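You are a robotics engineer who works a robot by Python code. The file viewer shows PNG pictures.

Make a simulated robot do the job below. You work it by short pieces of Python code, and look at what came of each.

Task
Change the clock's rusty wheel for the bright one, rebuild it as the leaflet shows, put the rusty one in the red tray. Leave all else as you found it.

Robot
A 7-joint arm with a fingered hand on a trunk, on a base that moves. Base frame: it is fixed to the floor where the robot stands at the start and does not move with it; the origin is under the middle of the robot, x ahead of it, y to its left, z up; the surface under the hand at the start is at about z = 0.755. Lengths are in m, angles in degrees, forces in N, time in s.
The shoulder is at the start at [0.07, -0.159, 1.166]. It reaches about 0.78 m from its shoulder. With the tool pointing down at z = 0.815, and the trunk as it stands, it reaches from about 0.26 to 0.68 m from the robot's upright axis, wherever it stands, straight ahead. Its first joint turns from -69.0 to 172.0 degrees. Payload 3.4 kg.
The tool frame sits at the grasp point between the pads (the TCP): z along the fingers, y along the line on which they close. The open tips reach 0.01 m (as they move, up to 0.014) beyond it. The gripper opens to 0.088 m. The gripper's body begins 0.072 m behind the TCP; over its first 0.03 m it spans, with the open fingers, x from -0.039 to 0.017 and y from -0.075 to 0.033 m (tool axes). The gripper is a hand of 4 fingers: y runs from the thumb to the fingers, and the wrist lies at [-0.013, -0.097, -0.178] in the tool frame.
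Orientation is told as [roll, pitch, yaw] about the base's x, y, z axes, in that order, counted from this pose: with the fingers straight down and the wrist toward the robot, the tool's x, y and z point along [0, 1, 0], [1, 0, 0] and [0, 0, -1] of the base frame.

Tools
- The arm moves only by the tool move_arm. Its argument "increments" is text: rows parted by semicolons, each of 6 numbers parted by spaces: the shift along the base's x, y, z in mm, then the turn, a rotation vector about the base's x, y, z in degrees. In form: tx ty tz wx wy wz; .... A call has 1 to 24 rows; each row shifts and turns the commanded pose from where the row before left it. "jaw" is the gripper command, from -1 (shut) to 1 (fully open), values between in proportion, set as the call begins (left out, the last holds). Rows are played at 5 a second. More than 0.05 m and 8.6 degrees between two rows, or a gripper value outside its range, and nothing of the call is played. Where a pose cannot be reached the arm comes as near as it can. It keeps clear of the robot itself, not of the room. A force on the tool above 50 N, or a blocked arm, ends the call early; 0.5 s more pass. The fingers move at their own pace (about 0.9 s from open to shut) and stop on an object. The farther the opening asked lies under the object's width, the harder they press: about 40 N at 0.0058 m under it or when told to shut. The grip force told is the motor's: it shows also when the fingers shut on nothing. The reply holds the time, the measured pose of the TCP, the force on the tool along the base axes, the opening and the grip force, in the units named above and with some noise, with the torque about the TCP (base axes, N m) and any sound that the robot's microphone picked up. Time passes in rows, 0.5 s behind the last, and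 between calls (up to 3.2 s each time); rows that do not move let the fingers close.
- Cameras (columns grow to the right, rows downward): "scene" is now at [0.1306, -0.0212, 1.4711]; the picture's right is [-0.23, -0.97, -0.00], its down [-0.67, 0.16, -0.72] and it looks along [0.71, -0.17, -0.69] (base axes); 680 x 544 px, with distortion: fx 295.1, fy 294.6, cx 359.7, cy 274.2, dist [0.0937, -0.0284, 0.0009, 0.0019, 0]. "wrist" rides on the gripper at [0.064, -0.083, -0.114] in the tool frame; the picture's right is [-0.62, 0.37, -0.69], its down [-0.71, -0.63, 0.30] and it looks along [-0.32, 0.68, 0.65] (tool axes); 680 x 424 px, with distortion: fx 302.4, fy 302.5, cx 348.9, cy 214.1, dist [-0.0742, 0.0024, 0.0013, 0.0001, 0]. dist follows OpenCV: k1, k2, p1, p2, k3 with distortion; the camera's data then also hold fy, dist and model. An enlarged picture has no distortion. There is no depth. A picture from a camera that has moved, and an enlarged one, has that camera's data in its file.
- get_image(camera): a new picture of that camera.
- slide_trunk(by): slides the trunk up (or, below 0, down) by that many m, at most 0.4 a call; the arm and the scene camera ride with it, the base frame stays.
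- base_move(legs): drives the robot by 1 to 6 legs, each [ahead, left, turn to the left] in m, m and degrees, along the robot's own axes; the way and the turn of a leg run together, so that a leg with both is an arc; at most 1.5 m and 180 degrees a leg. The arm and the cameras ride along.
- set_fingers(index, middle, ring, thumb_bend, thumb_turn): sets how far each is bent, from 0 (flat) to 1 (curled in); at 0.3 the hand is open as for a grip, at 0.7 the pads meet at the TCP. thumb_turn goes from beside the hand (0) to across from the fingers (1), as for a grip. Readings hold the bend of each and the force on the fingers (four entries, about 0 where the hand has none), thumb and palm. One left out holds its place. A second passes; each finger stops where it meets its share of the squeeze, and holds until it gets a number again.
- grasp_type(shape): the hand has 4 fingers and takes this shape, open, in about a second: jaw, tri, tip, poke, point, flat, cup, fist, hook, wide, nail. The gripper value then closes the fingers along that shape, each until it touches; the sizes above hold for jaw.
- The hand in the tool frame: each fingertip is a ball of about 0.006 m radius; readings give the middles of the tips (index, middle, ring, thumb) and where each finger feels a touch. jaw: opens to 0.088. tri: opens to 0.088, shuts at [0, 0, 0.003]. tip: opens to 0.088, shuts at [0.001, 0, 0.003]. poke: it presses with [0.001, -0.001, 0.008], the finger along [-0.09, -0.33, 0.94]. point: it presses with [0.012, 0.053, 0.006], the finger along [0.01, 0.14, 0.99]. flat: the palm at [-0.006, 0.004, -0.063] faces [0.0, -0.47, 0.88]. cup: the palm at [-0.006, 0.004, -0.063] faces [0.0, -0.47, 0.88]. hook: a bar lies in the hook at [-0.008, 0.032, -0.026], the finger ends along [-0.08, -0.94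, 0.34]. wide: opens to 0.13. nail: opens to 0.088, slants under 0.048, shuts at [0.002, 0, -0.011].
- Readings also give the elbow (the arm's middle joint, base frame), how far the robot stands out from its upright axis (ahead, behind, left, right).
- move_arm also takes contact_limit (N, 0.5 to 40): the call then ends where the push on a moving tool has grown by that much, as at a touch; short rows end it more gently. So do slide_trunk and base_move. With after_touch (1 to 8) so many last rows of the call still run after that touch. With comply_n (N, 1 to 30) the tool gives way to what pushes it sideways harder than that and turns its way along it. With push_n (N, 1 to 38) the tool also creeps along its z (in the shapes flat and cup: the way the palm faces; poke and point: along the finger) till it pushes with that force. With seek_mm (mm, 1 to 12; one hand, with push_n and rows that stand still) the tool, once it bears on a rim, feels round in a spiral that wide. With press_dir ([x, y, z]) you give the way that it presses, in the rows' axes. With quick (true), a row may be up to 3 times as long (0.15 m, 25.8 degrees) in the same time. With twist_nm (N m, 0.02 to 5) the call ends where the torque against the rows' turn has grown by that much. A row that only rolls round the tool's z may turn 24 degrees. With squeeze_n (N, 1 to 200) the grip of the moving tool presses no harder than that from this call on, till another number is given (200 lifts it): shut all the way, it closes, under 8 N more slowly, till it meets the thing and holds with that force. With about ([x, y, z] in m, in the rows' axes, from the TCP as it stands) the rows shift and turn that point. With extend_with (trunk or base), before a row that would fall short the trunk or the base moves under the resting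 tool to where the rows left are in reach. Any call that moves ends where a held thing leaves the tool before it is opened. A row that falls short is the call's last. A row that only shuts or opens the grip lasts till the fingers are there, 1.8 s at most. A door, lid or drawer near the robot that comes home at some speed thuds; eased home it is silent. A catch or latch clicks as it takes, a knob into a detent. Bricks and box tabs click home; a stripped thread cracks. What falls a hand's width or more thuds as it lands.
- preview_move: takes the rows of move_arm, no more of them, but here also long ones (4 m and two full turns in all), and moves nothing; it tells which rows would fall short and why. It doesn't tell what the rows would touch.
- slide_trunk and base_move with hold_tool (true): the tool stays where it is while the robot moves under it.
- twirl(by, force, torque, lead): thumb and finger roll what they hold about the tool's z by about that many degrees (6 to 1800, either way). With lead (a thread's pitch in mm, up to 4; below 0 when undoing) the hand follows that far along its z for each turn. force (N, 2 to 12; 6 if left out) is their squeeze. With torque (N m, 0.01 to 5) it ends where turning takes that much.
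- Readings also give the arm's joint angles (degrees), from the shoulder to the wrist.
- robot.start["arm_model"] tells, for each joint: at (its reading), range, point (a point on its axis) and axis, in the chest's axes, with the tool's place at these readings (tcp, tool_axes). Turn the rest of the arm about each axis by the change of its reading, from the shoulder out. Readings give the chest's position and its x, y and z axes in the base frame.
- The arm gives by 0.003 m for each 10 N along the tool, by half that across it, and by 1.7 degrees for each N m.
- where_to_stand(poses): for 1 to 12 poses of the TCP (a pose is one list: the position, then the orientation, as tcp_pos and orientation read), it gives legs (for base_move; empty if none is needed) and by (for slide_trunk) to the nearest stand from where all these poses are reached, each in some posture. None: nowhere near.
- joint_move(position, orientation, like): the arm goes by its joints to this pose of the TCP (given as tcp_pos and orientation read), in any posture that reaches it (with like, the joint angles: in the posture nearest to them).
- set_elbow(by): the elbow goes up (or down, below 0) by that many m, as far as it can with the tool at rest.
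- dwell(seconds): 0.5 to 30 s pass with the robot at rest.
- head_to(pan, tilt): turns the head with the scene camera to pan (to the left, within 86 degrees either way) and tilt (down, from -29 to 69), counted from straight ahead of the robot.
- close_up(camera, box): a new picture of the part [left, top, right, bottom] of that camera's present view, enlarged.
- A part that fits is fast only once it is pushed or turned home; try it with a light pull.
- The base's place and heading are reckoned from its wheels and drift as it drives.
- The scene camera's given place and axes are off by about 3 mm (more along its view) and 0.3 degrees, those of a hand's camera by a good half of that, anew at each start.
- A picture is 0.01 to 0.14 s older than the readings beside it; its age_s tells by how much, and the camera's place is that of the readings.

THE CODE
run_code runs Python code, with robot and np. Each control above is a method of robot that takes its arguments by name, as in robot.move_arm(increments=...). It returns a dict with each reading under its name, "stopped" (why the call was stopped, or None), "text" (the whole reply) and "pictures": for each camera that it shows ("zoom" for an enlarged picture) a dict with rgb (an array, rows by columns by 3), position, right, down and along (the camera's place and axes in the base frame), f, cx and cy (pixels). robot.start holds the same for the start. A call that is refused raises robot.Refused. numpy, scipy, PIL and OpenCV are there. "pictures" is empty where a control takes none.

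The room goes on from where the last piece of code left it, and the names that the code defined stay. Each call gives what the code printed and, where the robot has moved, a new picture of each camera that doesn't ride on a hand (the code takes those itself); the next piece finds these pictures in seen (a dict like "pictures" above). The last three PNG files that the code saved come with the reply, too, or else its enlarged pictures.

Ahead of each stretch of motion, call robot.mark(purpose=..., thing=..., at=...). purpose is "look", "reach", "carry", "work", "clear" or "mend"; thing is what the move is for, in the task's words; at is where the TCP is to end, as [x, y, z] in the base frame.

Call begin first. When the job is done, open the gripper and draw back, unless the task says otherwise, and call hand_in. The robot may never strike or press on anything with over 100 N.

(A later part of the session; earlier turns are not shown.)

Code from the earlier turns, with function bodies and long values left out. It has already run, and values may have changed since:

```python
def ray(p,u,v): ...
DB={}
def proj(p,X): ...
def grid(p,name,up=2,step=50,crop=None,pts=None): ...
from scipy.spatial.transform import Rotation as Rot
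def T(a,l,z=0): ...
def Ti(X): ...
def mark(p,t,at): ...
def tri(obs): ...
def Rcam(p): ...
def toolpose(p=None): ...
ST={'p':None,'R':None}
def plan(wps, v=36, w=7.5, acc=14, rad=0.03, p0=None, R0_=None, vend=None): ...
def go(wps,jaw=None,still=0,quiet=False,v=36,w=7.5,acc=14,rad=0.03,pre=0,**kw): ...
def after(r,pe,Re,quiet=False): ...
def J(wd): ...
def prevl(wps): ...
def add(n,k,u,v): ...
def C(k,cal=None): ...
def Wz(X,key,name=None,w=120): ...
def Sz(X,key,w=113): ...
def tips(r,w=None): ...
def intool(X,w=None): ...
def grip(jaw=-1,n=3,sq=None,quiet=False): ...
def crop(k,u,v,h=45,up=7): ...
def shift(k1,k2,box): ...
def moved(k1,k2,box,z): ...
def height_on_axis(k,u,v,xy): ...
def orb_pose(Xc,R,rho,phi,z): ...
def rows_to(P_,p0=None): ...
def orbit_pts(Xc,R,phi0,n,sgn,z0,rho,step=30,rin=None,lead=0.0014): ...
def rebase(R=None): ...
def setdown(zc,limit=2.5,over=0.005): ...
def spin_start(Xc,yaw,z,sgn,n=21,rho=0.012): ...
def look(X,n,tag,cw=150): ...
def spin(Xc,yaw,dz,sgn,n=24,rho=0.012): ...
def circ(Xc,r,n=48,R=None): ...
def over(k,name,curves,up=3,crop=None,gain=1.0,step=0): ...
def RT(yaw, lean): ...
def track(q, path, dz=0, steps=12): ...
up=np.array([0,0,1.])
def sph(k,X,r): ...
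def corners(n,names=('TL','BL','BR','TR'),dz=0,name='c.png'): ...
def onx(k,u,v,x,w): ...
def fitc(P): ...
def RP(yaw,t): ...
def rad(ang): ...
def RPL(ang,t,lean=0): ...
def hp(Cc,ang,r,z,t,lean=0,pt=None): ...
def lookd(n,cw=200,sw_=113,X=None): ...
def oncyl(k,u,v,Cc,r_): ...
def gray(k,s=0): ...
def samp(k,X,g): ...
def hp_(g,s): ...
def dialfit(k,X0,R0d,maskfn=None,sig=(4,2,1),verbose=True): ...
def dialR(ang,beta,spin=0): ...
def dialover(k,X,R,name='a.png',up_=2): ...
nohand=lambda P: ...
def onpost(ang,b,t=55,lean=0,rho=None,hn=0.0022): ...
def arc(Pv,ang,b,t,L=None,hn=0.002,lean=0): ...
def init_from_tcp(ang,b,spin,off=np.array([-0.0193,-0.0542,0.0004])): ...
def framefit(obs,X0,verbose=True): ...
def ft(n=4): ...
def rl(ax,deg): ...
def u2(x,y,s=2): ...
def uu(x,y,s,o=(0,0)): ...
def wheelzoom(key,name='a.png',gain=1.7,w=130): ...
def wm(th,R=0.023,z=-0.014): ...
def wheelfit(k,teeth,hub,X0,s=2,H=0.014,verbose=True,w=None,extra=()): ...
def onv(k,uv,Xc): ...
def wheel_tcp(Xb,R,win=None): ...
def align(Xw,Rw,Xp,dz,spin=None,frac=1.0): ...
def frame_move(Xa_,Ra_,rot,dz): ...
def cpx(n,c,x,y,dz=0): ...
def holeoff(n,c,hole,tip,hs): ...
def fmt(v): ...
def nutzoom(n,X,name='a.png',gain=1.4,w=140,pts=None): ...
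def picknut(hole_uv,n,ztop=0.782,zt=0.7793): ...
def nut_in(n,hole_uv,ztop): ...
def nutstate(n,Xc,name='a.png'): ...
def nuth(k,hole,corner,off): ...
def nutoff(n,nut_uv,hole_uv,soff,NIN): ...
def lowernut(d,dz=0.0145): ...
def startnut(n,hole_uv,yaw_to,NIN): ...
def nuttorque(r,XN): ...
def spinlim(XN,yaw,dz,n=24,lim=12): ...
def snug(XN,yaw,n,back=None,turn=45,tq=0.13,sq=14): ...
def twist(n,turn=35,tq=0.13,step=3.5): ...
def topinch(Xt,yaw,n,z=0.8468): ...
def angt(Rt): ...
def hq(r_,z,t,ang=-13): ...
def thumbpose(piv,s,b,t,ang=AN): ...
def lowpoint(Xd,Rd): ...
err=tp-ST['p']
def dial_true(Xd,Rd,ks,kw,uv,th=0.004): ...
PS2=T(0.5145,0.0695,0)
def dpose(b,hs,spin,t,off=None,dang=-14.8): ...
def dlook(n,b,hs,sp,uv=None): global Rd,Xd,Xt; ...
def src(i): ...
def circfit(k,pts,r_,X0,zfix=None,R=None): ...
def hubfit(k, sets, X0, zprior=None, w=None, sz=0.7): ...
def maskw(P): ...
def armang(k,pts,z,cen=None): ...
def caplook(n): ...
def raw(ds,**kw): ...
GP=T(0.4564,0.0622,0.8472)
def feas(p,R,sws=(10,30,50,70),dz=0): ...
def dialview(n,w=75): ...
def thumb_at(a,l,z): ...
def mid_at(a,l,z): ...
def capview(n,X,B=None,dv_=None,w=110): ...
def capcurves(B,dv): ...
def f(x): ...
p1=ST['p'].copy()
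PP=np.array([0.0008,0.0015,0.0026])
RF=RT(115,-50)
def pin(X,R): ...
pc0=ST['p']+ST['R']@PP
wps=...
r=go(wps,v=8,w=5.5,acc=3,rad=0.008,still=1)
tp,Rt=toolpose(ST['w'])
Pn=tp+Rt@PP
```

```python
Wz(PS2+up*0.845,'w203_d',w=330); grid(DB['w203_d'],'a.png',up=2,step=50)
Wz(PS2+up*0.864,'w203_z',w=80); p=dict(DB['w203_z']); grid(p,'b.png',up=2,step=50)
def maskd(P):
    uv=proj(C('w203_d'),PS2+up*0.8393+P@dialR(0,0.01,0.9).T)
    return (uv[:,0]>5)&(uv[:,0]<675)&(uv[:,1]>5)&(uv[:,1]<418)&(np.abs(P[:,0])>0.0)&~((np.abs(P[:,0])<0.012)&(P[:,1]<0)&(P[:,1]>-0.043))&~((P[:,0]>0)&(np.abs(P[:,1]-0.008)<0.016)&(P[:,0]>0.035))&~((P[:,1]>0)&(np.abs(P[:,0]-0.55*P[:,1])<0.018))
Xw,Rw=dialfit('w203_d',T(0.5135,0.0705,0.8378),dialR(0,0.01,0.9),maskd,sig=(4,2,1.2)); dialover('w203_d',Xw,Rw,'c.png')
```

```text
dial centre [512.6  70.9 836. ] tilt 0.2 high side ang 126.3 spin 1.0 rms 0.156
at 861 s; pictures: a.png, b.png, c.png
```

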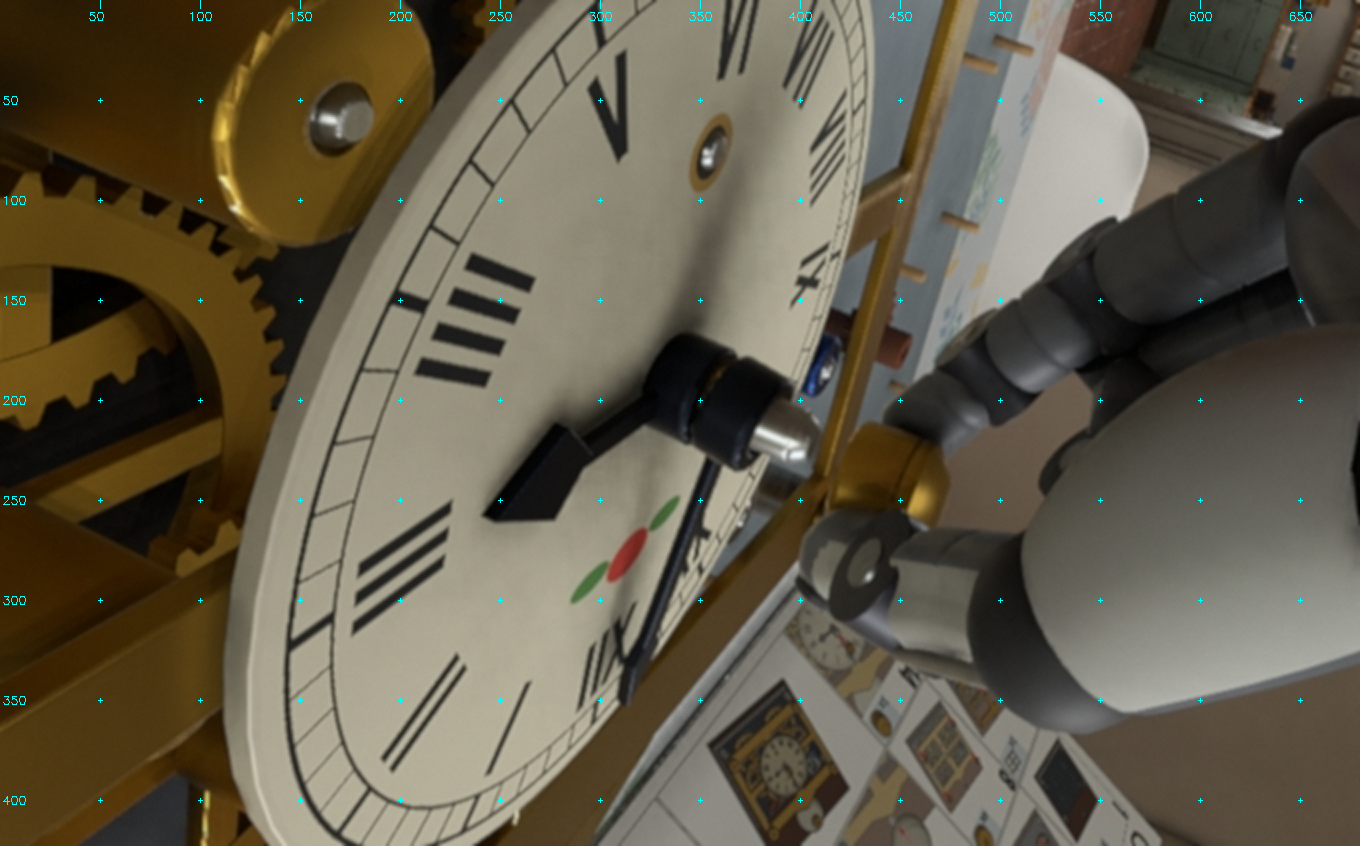

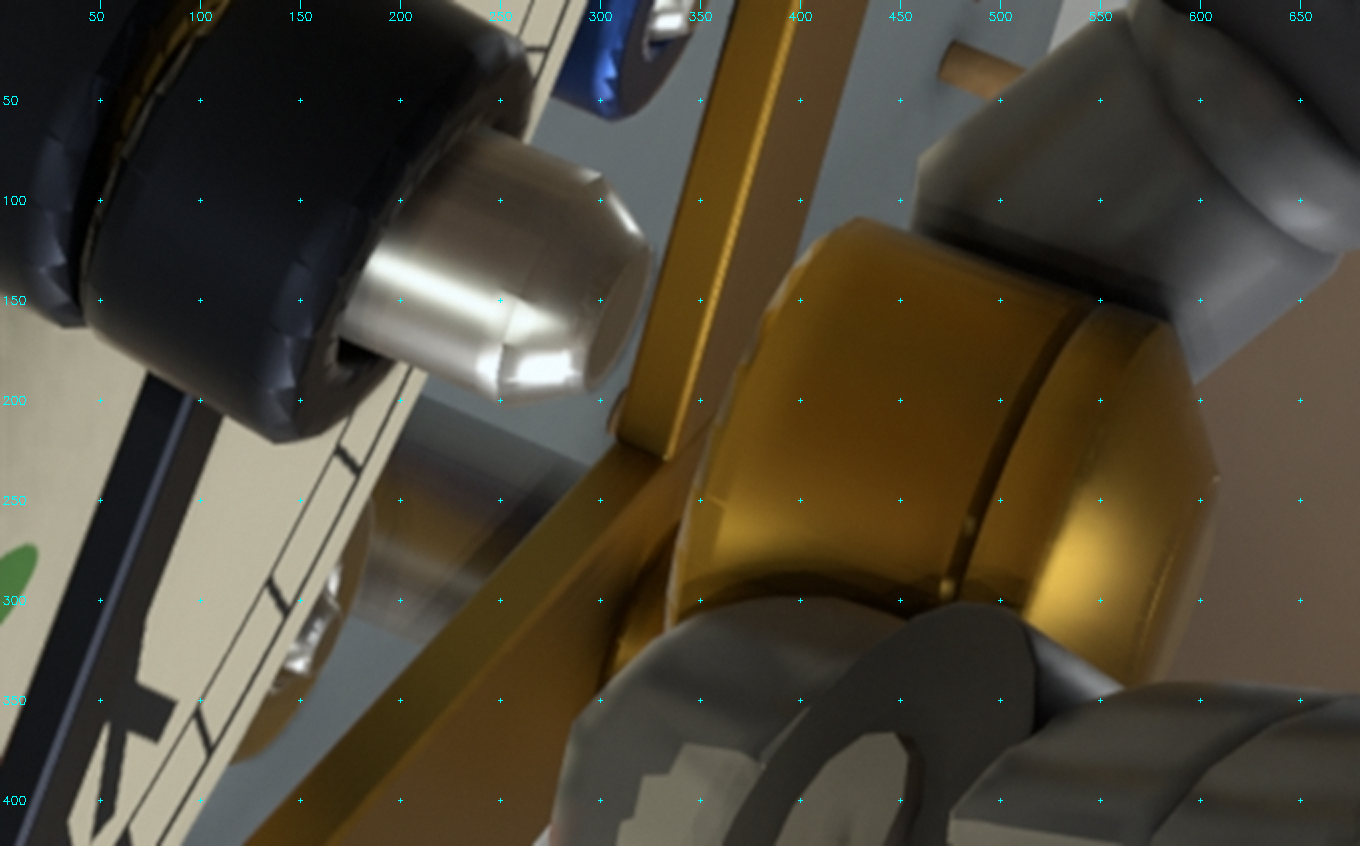

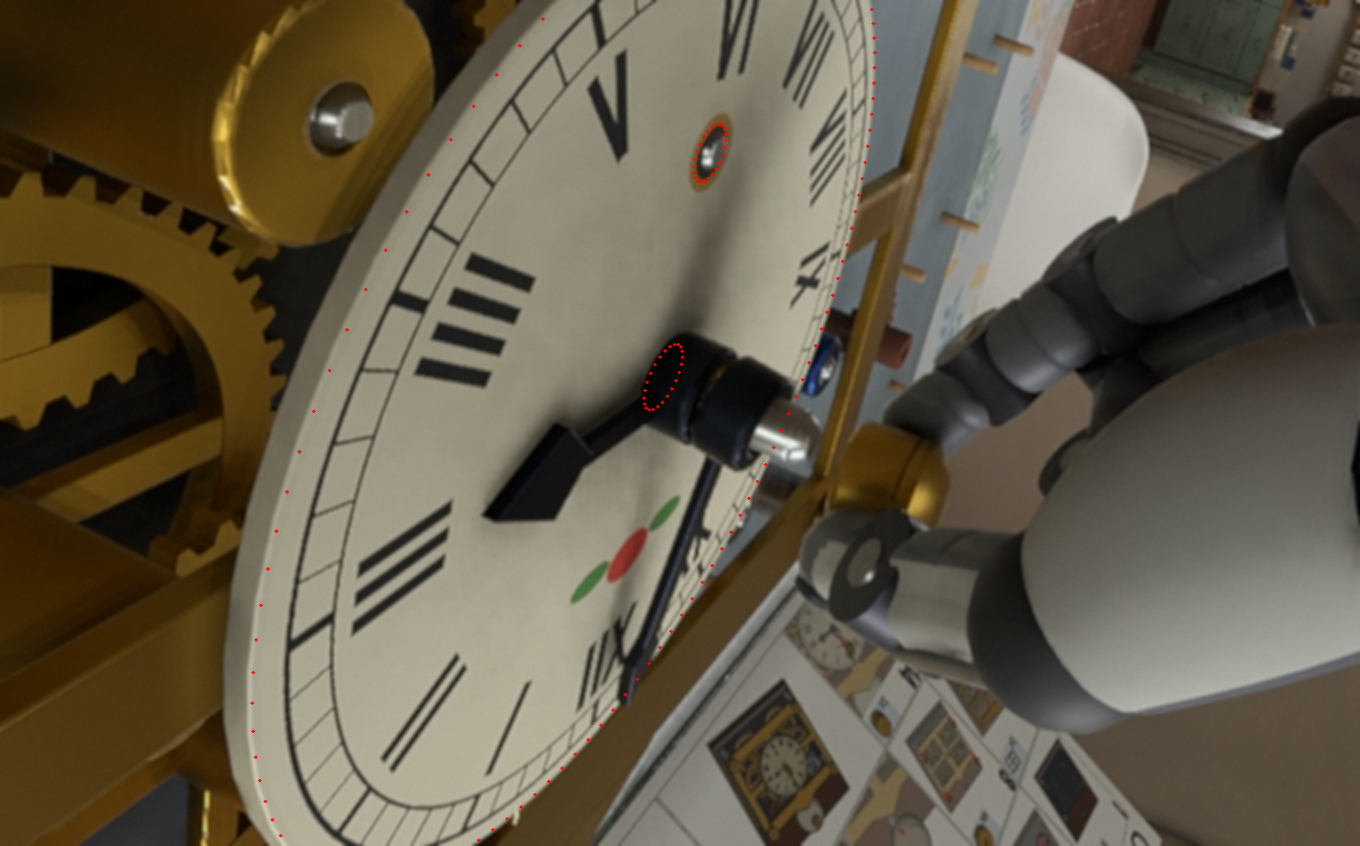

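```python
k='w203_z'; o=np.array(C(k)['position']); vd=(Xw-o)*[1,1,0]; vd/=np.linalg.norm(vd); sd=np.cross(up,vd)
def at_depth(k,u,v,Xref):
    o,d=ray(C(k),u,v); return o+d*((Xref-o)@vd)/(d@vd)
Xc_=Xw-vd*0.0004
Pt=at_depth(k,309,158.5,Xc_); print('post tip',(Ti(Pt)*1000).round(1),'view dir',Ti(vd).round(2))
print('post width',((at_depth(k,300,86,Xc_)-at_depth(k,255,202,Xc_))@sd*1000).round(2))
tp,Rt=toolpose(ST['w']); Pn=tp+Rt@PP; print('pinch',(Ti(Pn)*1000).round(1))
e1=at_depth(k,428,108,Pn); e2=at_depth(k,583,161,Pn); print('edge',(Ti(e1)*1000).round(1),(Ti(e2)*1000).round(1),'tilt side',np.degrees(np.arctan2((e2-e1)@sd,(e2-e1)[2])))
Bc=e1-sd*0.0078-up*0.0006
print('cap base',(Ti(Bc)*1000).round(1),'offset side',(Bc-Pt)@sd*1000,'depth',(Bc-Pt)@vd*1000,'up',(Bc-Pt)[2]*1000)
over(k,'a.png',capcurves(Bc,up)+[circ(Bc+up*0.0105,0.0078,40),circ(Pt,0.002,12),circ(Pt-up*0.0027,0.0039,24)],up=2,gain=1.4)
# the cap's place in the tool frame from the two views on the dial
cw=dict(C('w202_k')); 
print('cap base in tool',intool(Bc))
tpa,Rta=toolpose(DB['w202']); Ba=tpa+Rta@(intool(Bc)/1000); over('s202_k','b.png',capcurves(Ba,Rta@Rt.T@up)+[circ(t,0.006,24,Rcam(DB['s202_k'])) for t in (tpa+Rta@np.array([0.0005,0.014,0.003]),tpa+Rta@np.array([0.0005,-0.011,0.0022]))],up=5,crop=(220,170,420,370))
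```

```text
post tip [512.7  70.4 860.2] view dir [ 0.52  0.85 -0.  ]
post width 7.81
pinch [513.1  68.2 872. ]
edge [506.9  72.  866.4] [506.3  72.3 876.7] tilt side 3.692621816211747
cap base [513.6  67.9 865.8] offset side -2.0271144049112926 depth -1.6457524919565198 up 5.526704342930011
cap base in tool [5.43 1.11 6.84]
at 861 s; pictures: a.png, b.png
```

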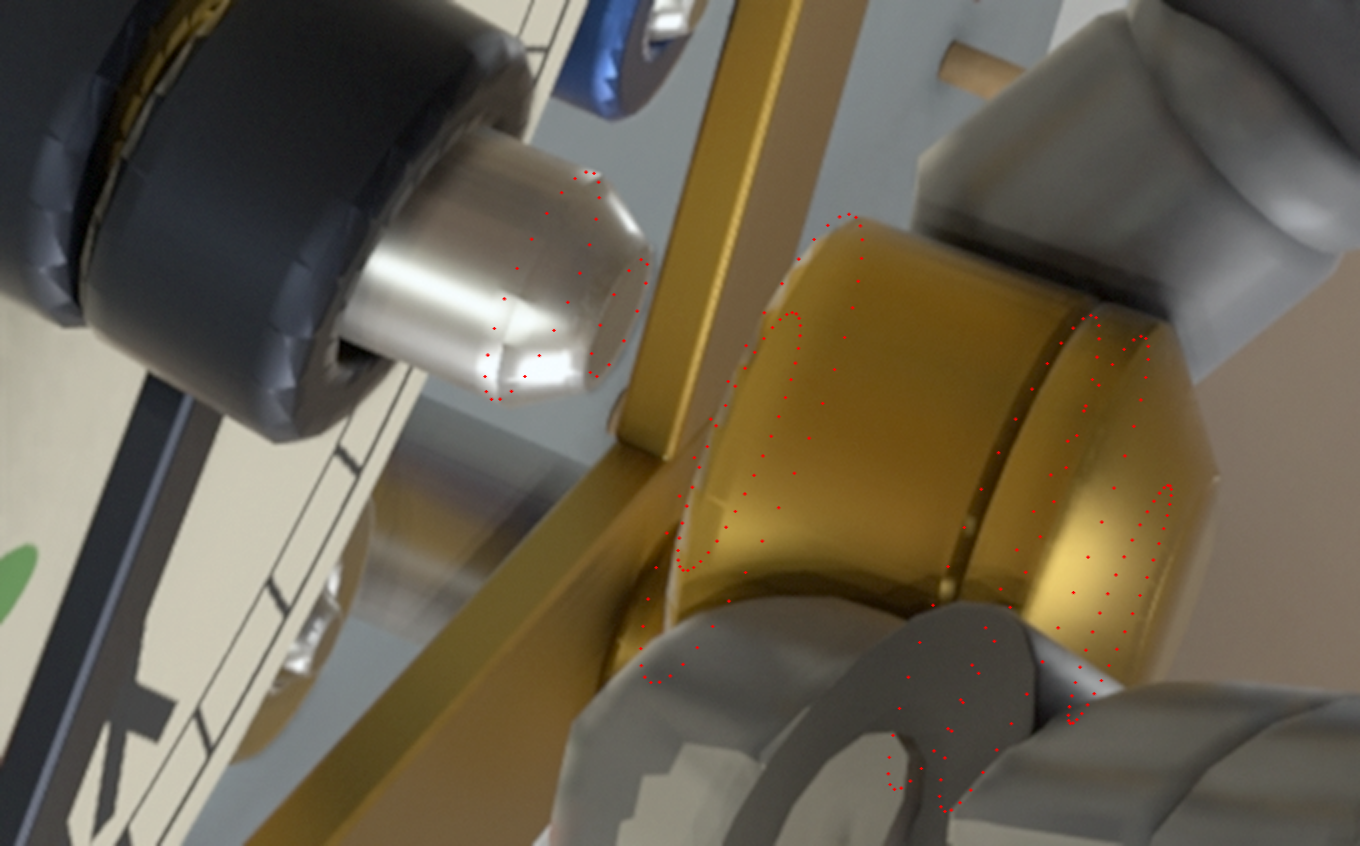

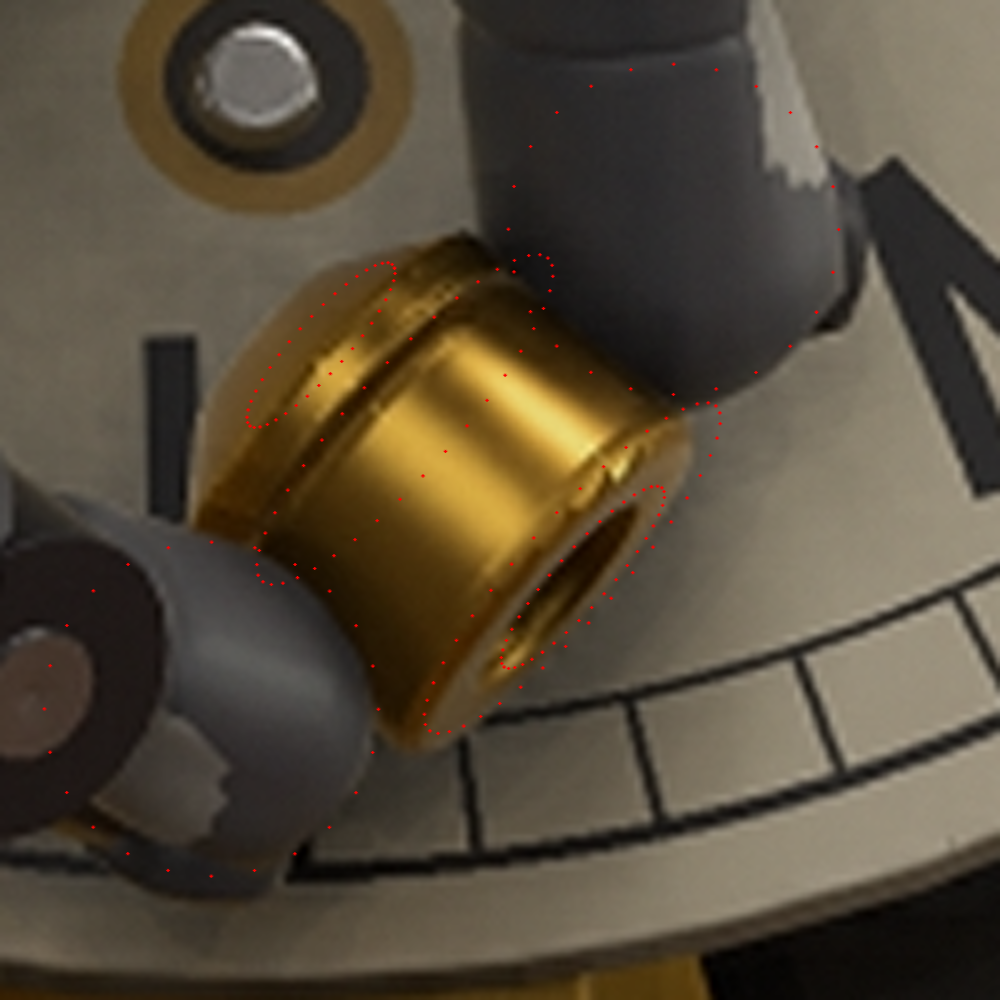

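```python
Bt=intool(Bc+vd*0.0006)/1000
Rn=Rot.from_rotvec(vd*np.radians(3.5)).as_matrix()@ST['R']
pn=ST['p']+ST['R']@Bt+sd*0.0020+vd*0.0010-up*0.0040-Rn@Bt
r=go([(pn,Rn)],v=1.6,w=1.5,acc=1.6,still=1); print(r.get('touch'))
def capside(n):
    global Xw,Rw
    DB['w%d'%n]=ST['w']; Wz(PS2+up*0.858,'w%d_z'%n,w=80); grid(DB['w%d_z'%n],'a.png',up=2,step=50)
    Wz(PS2+up*0.845,'w%d_d'%n,w=330)
    Xw,Rw=dialfit('w%d_d'%n,Xw,Rw,maskd,sig=(4,2,1.2))
    tp,Rt=toolpose(ST['w']); Bm=tp+Rt@Bt; print('model base rel dial centre: depth',(Bm-Xw)@vd*1000+0.4,'side',(Bm-Xw)@sd*1000,'up',(Bm-Xw)[2]*1000)
    return Bm
Bm=capside(204)
```

```text
table pose [511.   69.  872.5] err [-1.5 -0.4 -2.3] rot err [-0.21 -0.15 -0.09]
clock: 862.0 | wrist_force: [0.0, -0.3, -0.1] | wrist_torque: [-0.01, -0.02, -0.01] | grip_width: 0.013 | grip_force: 3.5 | finger forces: [2.4, 0.0, 0.0, 0.0, 2.5, 0.1] | joint angles: [90.9, 59.0, 51.6, 125.3, -21.0, 1.2, -151.5] | stopped: None
   > touch: [[-0.0009, 0.01, 0.0048], -, -, [0.0018, -0.0063, 0.002]]
   > joints allow a turn about the tool's z of: [150.0, -90.0]
[[-0.0009, 0.01, 0.0048], None, None, [0.0018, -0.0063, 0.002]]
dial centre [512.5  71.9 837.5] tilt 0.0 high side ang -105.0 spin 1.0 rms 0.166
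model base rel dial centre: depth -0.21232769019683306 side 0.23597753244942768 up 26.44893564785411
at 862 s; pictures: scene, a.png
```

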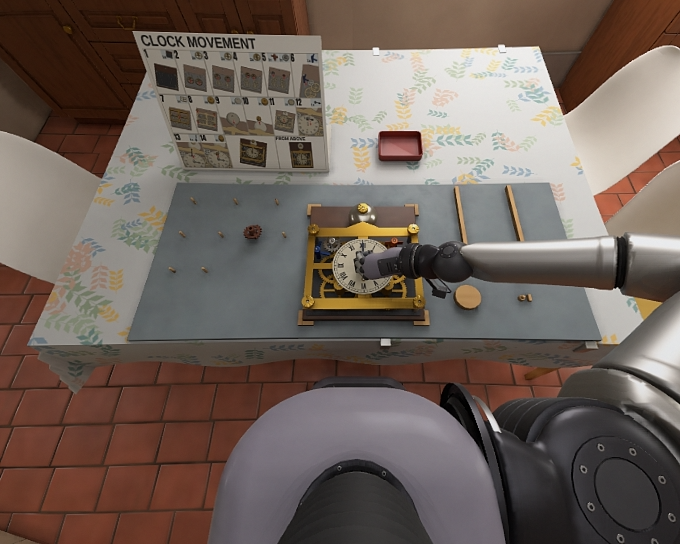

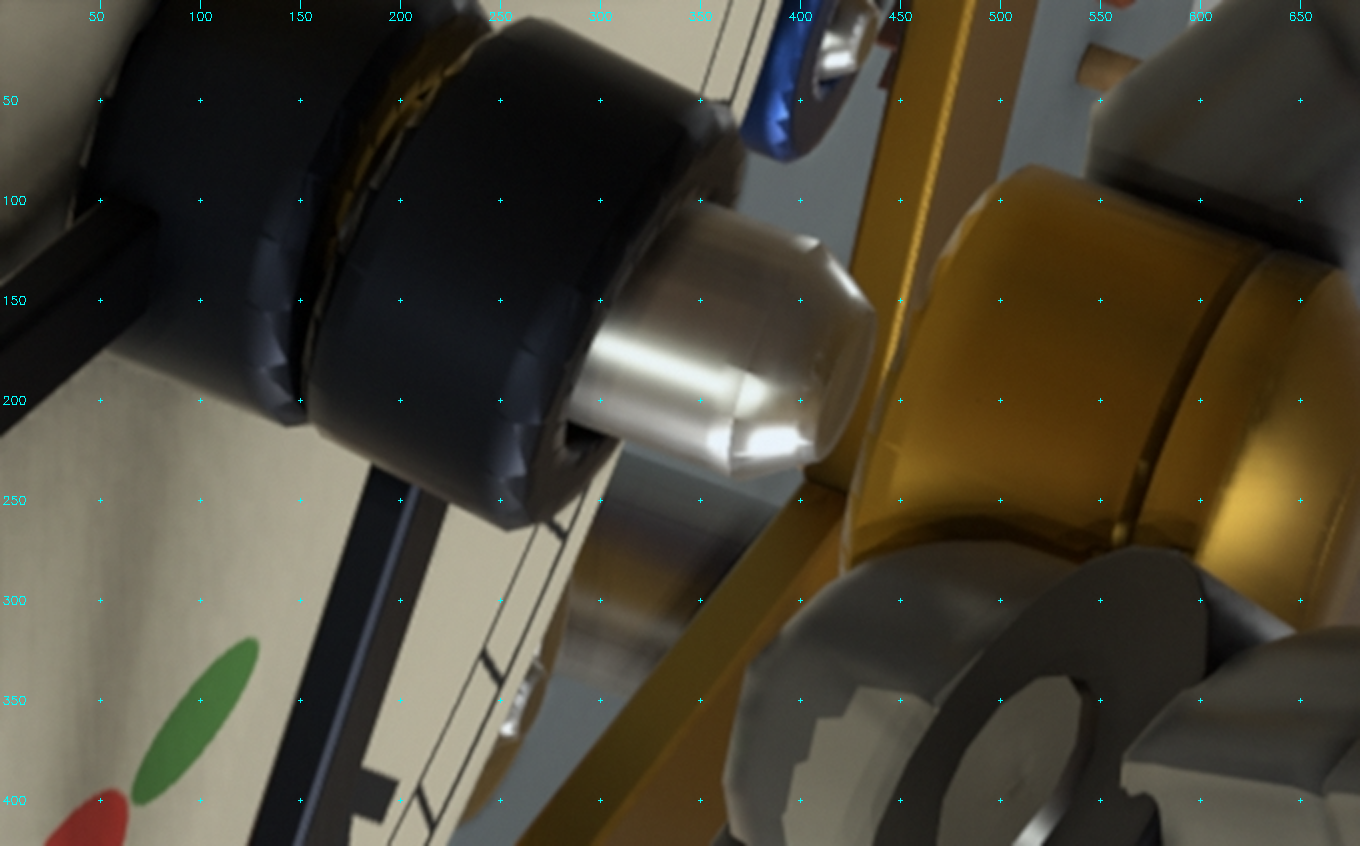

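```python
k='w204_z'; Xc_=Xw-vd*0.0004
Pt=at_depth(k,422,190,Xc_); e1=at_depth(k,513,81,Bm); Bc=e1-sd*0.0078-up*0.0006
off=(Bc-Pt)@sd; print('side',off*1000,'up',(Bc-Pt)[2]*1000)
p1=ST['p']-sd*off*0.8+vd*0.0002
r=go([(p1-up*0.0015,None),(p1-up*0.0078,None)],v=1.1,acc=1.1,rad=0.0005,contact_limit=2); print(r.get('touch'))
Bm=capside(205)
```

```text
side 0.5045254140044176 up 2.565167748141306
table pose [512.   68.1 865.7] err [-1.  -1.2 -1.3] rot err [-0.06 -0.03 -0.09]
clock: 863.9 | wrist_force: [-0.9, -0.9, -0.2] | wrist_torque: [0.01, 0.01, 0.02] | grip_width: 0.013 | grip_force: 2.8 | finger forces: [2.4, 0.0, 0.0, 0.0, 2.4, 0.0] | joint angles: [88.2, 58.9, 53.4, 124.2, -21.8, 0.8, -151.9] | stopped: None
   > touch: [[-0.0001, 0.0085, 0.0044], -, -, [0.0018, -0.0053, 0.0008]]
   > joints allow a turn about the tool's z of: [150.0, -90.0]
[[-0.0001, 0.0085, 0.0044], None, None, [0.0018, -0.0053, 0.0008]]
dial centre [512.8  71.2 838.1] tilt 0.0 high side ang -163.9 spin 1.0 rms 0.175
model base rel dial centre: depth 0.024714752438799004 side -0.5615957641674743 up 19.033552397416553
at 864 s; pictures: scene, a.png
```

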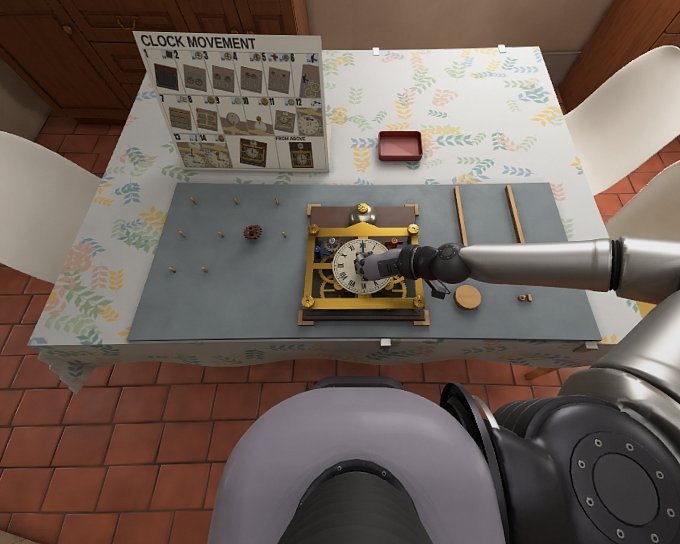

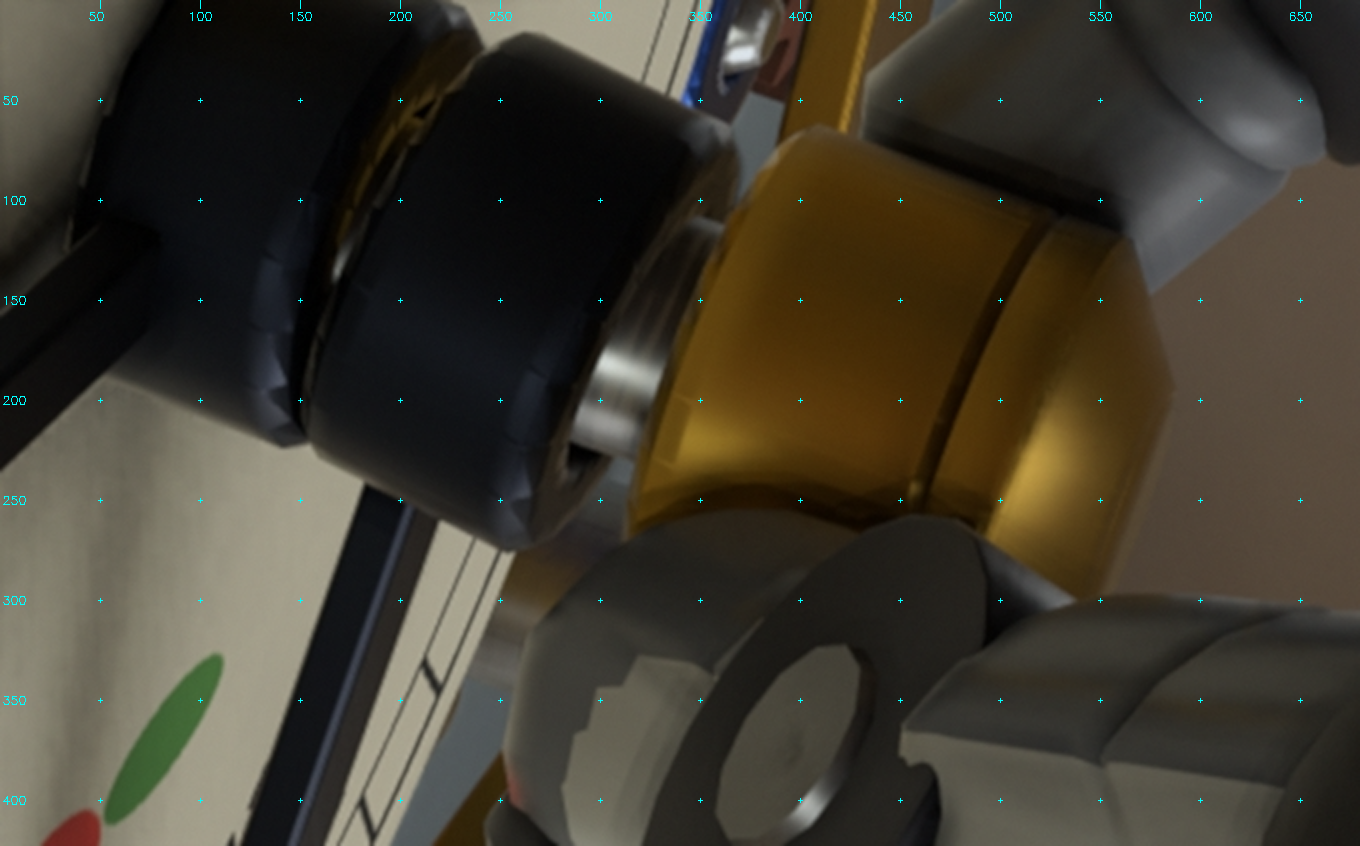

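```python
r=go([(ST['p']-up*0.002,None)],v=1.1,acc=1.1,contact_limit=1.5,quiet=True); print(r['stopped'],r['wrist_force'])
mark('clear','cap',ST['p']+up*0.03)
r=grip(J(0.030),1,quiet=True)
DB['w206']=ST['w']; Wz(PS2+up*0.858,'w206_z',w=80); grid(DB['w206_z'],'a.png',up=2,step=50)
FD=np.array([-0.09,-0.33,0.94]); FD/=np.linalg.norm(FD); PKP=np.array([0.001,-0.001,0.008])
for t in (0,10,19): print(t,Ti(RP(90,t)@FD).round(2))
```

```text
None [-1.3, -0.3, 0.0]
0 [ 0.09 -0.33 -0.94]
10 [ 0.09 -0.16 -0.98]
19 [ 0.09 -0.01 -1.  ]
at 866 s; pictures: scene, a.png
```

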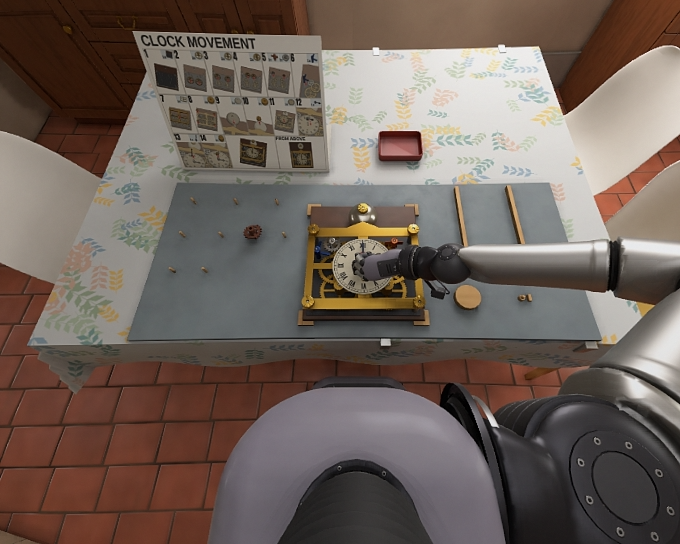

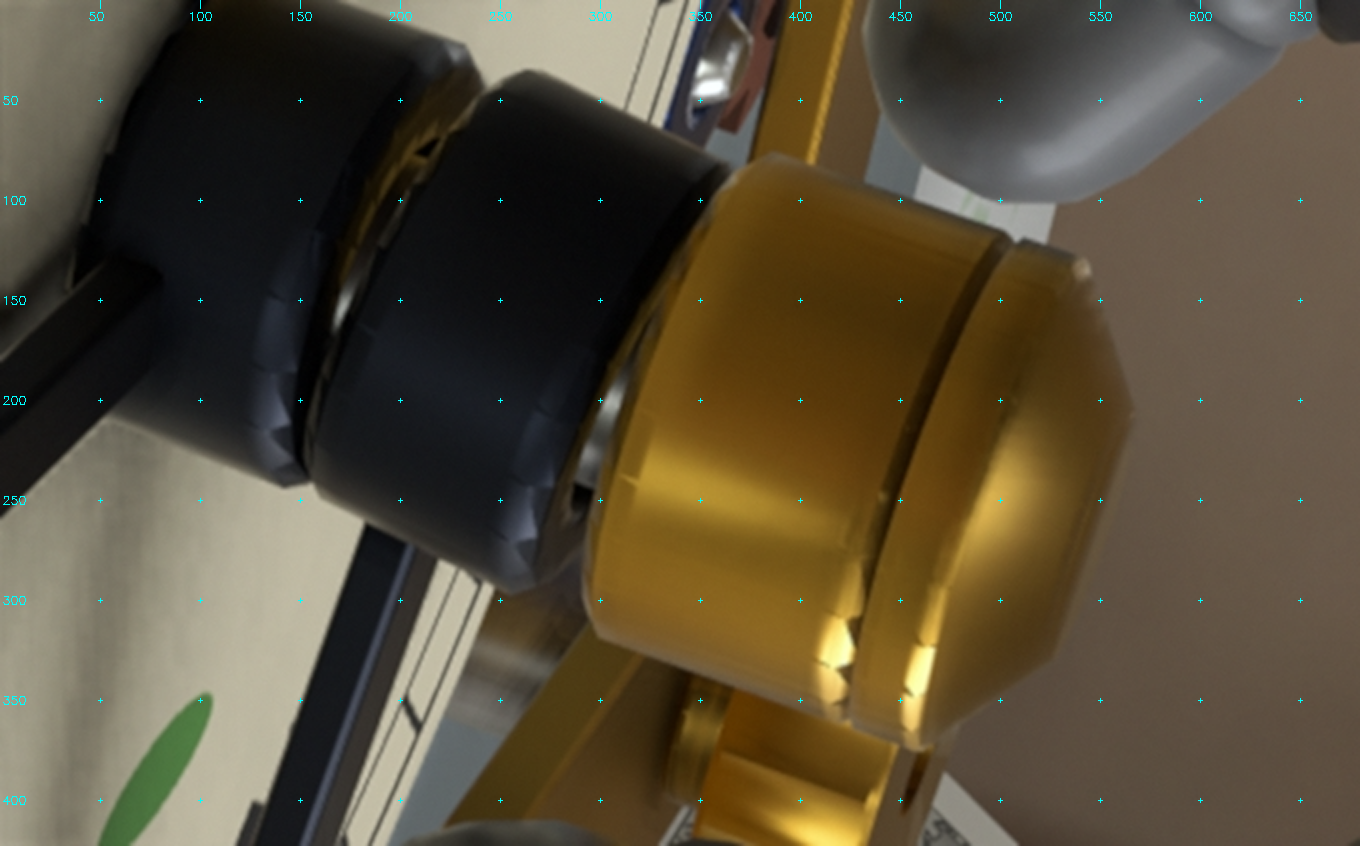

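```python
RQ=RP(90,17); top=T(0.5138,0.0698,0.8685)
pq=top-RQ@PKP; p0=ST['p'].copy()
wps=[(p0+up*0.016,None),(pq+up*0.028,RQ)]
print(prevl(wps+[(pq,RQ),(pq-up*0.012,RQ)]))
for o in track(np.array(ST['last']['joint angles']),wps+[(pq,RQ)]): print(o)
mark('reach','cap',pq)
r=go(wps,v=10,w=7,acc=4,rad=0.006,quiet=True)
r=robot.grasp_type(shape='poke'); after(r,ST['p'],ST['R']); print(r['fingertips'],r['bend'])
tp,Rt=toolpose(ST['w']); err=ST['p']-tp; print(Ti(err)*1000)
r=go([(pq+err+up*0.005,RQ)],v=6,acc=4,still=1); print(r['fingertips'])
def pokeview(n):
    DB['w%d'%n]=ST['w']; TP=tips(ST['last'])[[0]]
    Sz(PS2+T(0.004,0,0.866),'s%d_k'%n,w=57); Wz(PS2+up*0.863,'w%d_k'%n,w=110)
    over('w%d_k'%n,'a.png',[circ(t,0.006,24,Rcam(DB['w%d_k'%n])) for t in TP]+[circ(top,0.004,24)],up=2,gain=1.5,step=50)
    over('s%d_k'%n,'b.png',[circ(t,0.006,24,Rcam(DB['s%d_k'%n])) for t in TP]+[circ(top,0.004,24)],up=4,gain=1.5,step=20,crop=(190,150,490,410))
pokeview(207)
```

```text
every row is in reach
Traceback (most recent call last):
  File "code325", line 5, in <module>
    for o in track(np.array(ST['last']['joint angles']),wps+[(pq,RQ)]): print(o)
             ~~~~~^^^^^^^^^^^^^^^^^^^^^^^^^^^^^^^^^^^^^^^^^^^^^^^^^^^^
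  File "code82", line 12, in track
    p1=CR.T@(pw-CH-[0,0,dz]); R1=CR.T@Rw; sl=Slerp([0,1],Rot.from_matrix([R0_,R1]))
                                 ~~~~^~~
ValueError: matmul: Input operand 1 does not have enough dimensions (has 0, gufunc core with signature (n?,k),(k,m?)->(n?,m?) requires 1)
at 866 s; pictures: scene
```

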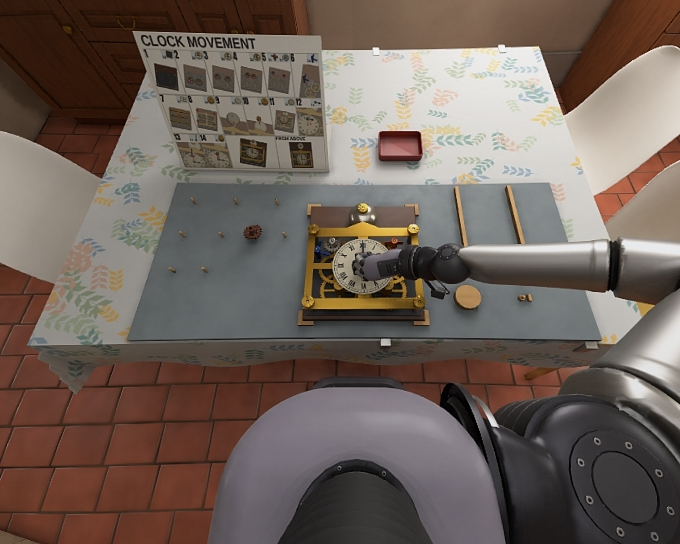

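```python
wps=[(p0+up*0.016,ST['R']),(pq+up*0.028,RQ)]
for o in track(np.array(ST['last']['joint angles']),wps+[(pq,RQ)]): print(o)
mark('reach','cap',pq)
r=go(wps,v=10,w=7,acc=4,rad=0.006,quiet=True)
r=robot.grasp_type(shape='poke'); after(r,ST['p'],ST['R']); print(r['fingertips'],r['bend'])
tp,Rt=toolpose(ST['w']); err=ST['p']-tp; print(Ti(err)*1000)
r=go([(pq+err+up*0.006,RQ)],v=6,acc=4,still=1); print(r['fingertips'])
def pokeview(n):
    DB['w%d'%n]=ST['w']; TP=tips(ST['last'])[[0]]
    Sz(PS2+T(0.004,0,0.866),'s%d_k'%n,w=57); Wz(PS2+up*0.863,'w%d_k'%n,w=110)
    over('w%d_k'%n,'a.png',[circ(t,0.006,24,Rcam(DB['w%d_k'%n])) for t in TP]+[circ(top,0.004,24)],up=2,gain=1.5,step=50)
    over('s%d_k'%n,'b.png',[circ(t,0.006,24,Rcam(DB['s%d_k'%n])) for t in TP]+[circ(top,0.004,24)],up=4,gain=1.5,step=20,crop=(190,150,490,410))
pokeview(207)
```

```text
(array([  94.,   59.,   50.,  126.,  -20.,    1., -151.]), np.float64(0.0), 71)
(array([ 115.,   42.,   35.,  112.,    7.,  -25., -112.]), np.float64(0.0), 52)
(array([ 108.,   42.,   37.,  109.,    7.,  -24., -115.]), np.float64(0.0), 53)
table pose [514.8  68.2 902.7] err [ 0.  -0.2 -1.7] rot err [-0.07 -0.05 -0.03]
clock: 870.8 | wrist_force: [-0.4, -0.5, 0.4] | wrist_torque: [0.05, 0.0, 0.04] | grip_width: 0.0001 | grip_force: 0.1 | finger forces: [0.0, 0.0, 0.0, 0.1, 0.0, 0.1] | joint angles: [112.8, 42.9, 36.6, 111.6, 3.4, -24.3, -109.0] | stopped: None
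[[0.0007, 0.0035, 0.0041], [-0.0074, -0.0029, -0.035], [-0.0207, -0.0059, -0.0415], [0.0116, 0.0014, -0.032]] [0.67, 0.89, 0.92, 1.0, 0.91]
[-0.01418142  0.2173422   1.7399933 ]
table pose [514.9  67.6 882.1] err [ 0.1 -1.  -2. ] rot err [-0.04  0.03 -0.05]
clock: 872.3 | wrist_force: [-0.3, 0.8, 0.4] | wrist_torque: [-0.02, 0.0, -0.02] | grip_width: 0.0001 | grip_force: 0.0 | finger forces: [0.0, 0.0, 0.0, 0.1, 0.1, 0.1] | joint angles: [108.4, 42.8, 38.0, 109.8, 3.1, -23.5, -111.2] | stopped: None
   > joints allow a turn about the tool's z of: [360.0, -150.0]
[[0.0015, -0.0007, 0.0023], [-0.0069, -0.0028, -0.0401], [-0.0209, -0.0059, -0.0459], [0.0048, -0.003, -0.0341]]
at 872 s; pictures: scene, a.png, b.png
```

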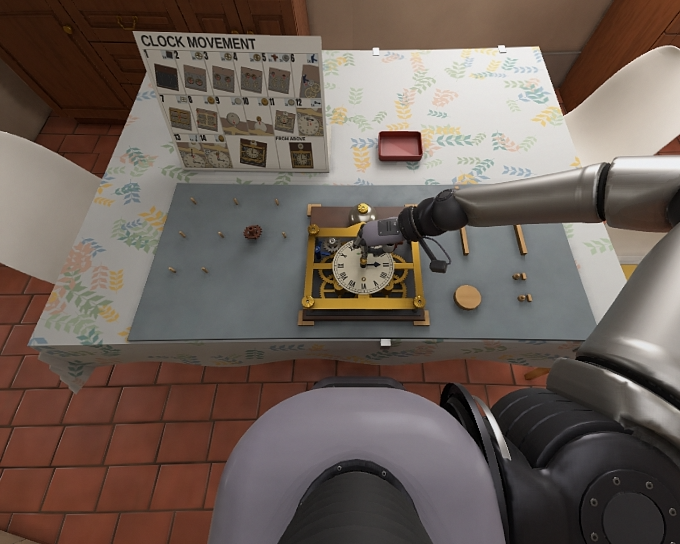

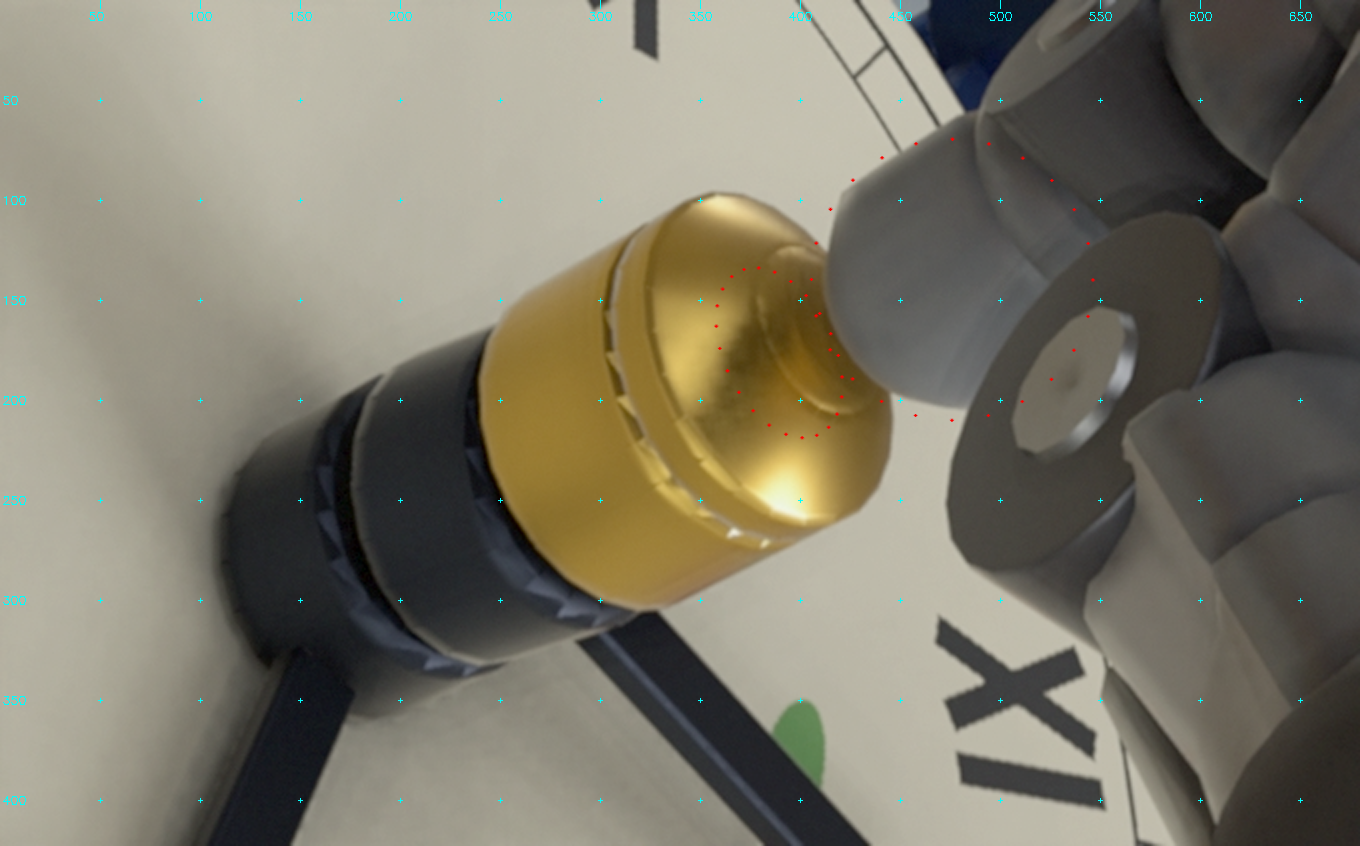

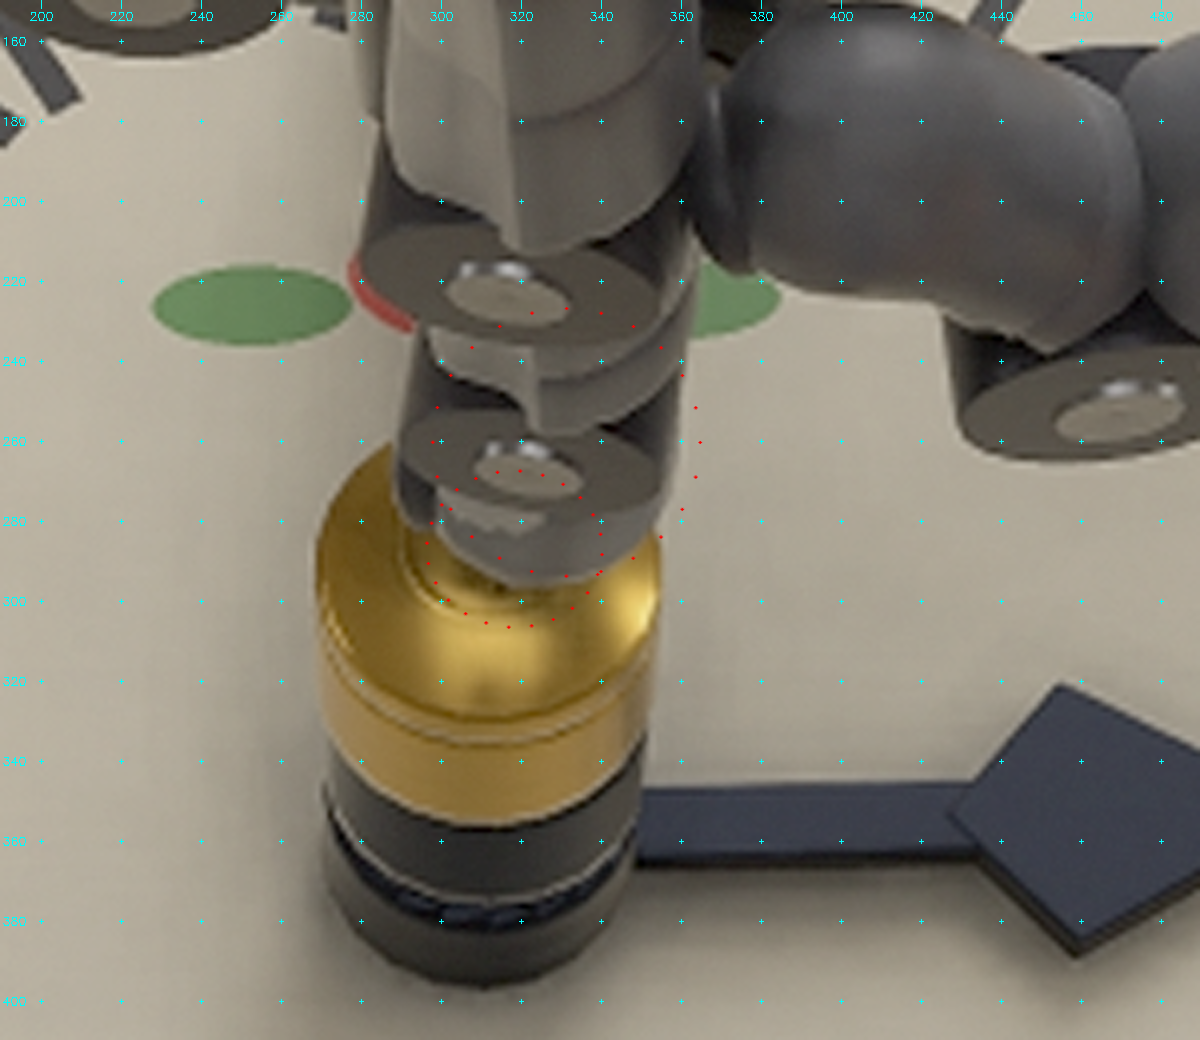

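```python
ks,kw='s207_k','w207_k'
Xt_,e=tri([(C(ks),312,283),(C(kw),410,165)]); Xf,e2=tri([(C(ks),326,264),(C(kw),481,136)])
print((Ti(Xt_)*1000).round(1),e,(Ti(Xf)*1000).round(1),e2,'finger - top',(Ti(Xf-Xt_)*1000).round(1))
d=Xt_-Xf; gap=-d[2]-0.0062
p1=ST['p']+d*[1,1,0]
mark('work','cap',np.r_[p1[:2],0.875])
r=go([(p1-up*max(gap-0.002,0),None),(p1-up*(gap+0.005),None)],v=1.2,acc=1.2,rad=0.0005,contact_limit=2); print(r.get('touch'),r['fingertips'])
pokeview(208)
```

```text
[514.2  70.9 869.9] [np.float64(0.3), np.float64(0.3)] [513.3  68.5 879.6] [np.float64(0.55), np.float64(0.55)] finger - top [-0.8 -2.4  9.6]
table pose [516.   70.6 876.2] err [ 0.4 -0.4  0.4] rot err [-0.08  0.09 -0.04]
clock: 874.5 | wrist_force: [0.8, -1.2, -0.1] | wrist_torque: [0.0, -0.02, 0.0] | grip_width: 0.0001 | grip_force: 0.1 | finger forces: [0.9, 0.0, 0.1, 0.1, 0.0, 0.0] | joint angles: [107.1, 42.3, 38.7, 109.0, 3.1, -23.3, -111.4] | stopped: stopped in row 9: the force on the tool changed by as much as was asked; the commanded pose now lies on the row's line, as far along as the tool got
   > touch: [[0.0022, -0.0008, 0.0069], -, -, -]
   > joints allow a turn about the tool's z of: [360.0, -150.0]
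   > stopped in row 9: the force on the tool changed by as much as was asked; the commanded pose now lies on the row's line, as far along as the tool got
[[0.0022, -0.0008, 0.0069], None, None, None] [[0.0019, 0.0007, 0.003], [-0.0069, -0.0028, -0.0401], [-0.0209, -0.0059, -0.0459], [0.0048, -0.003, -0.0341]]
at 875 s; pictures: scene, a.png, b.png
```

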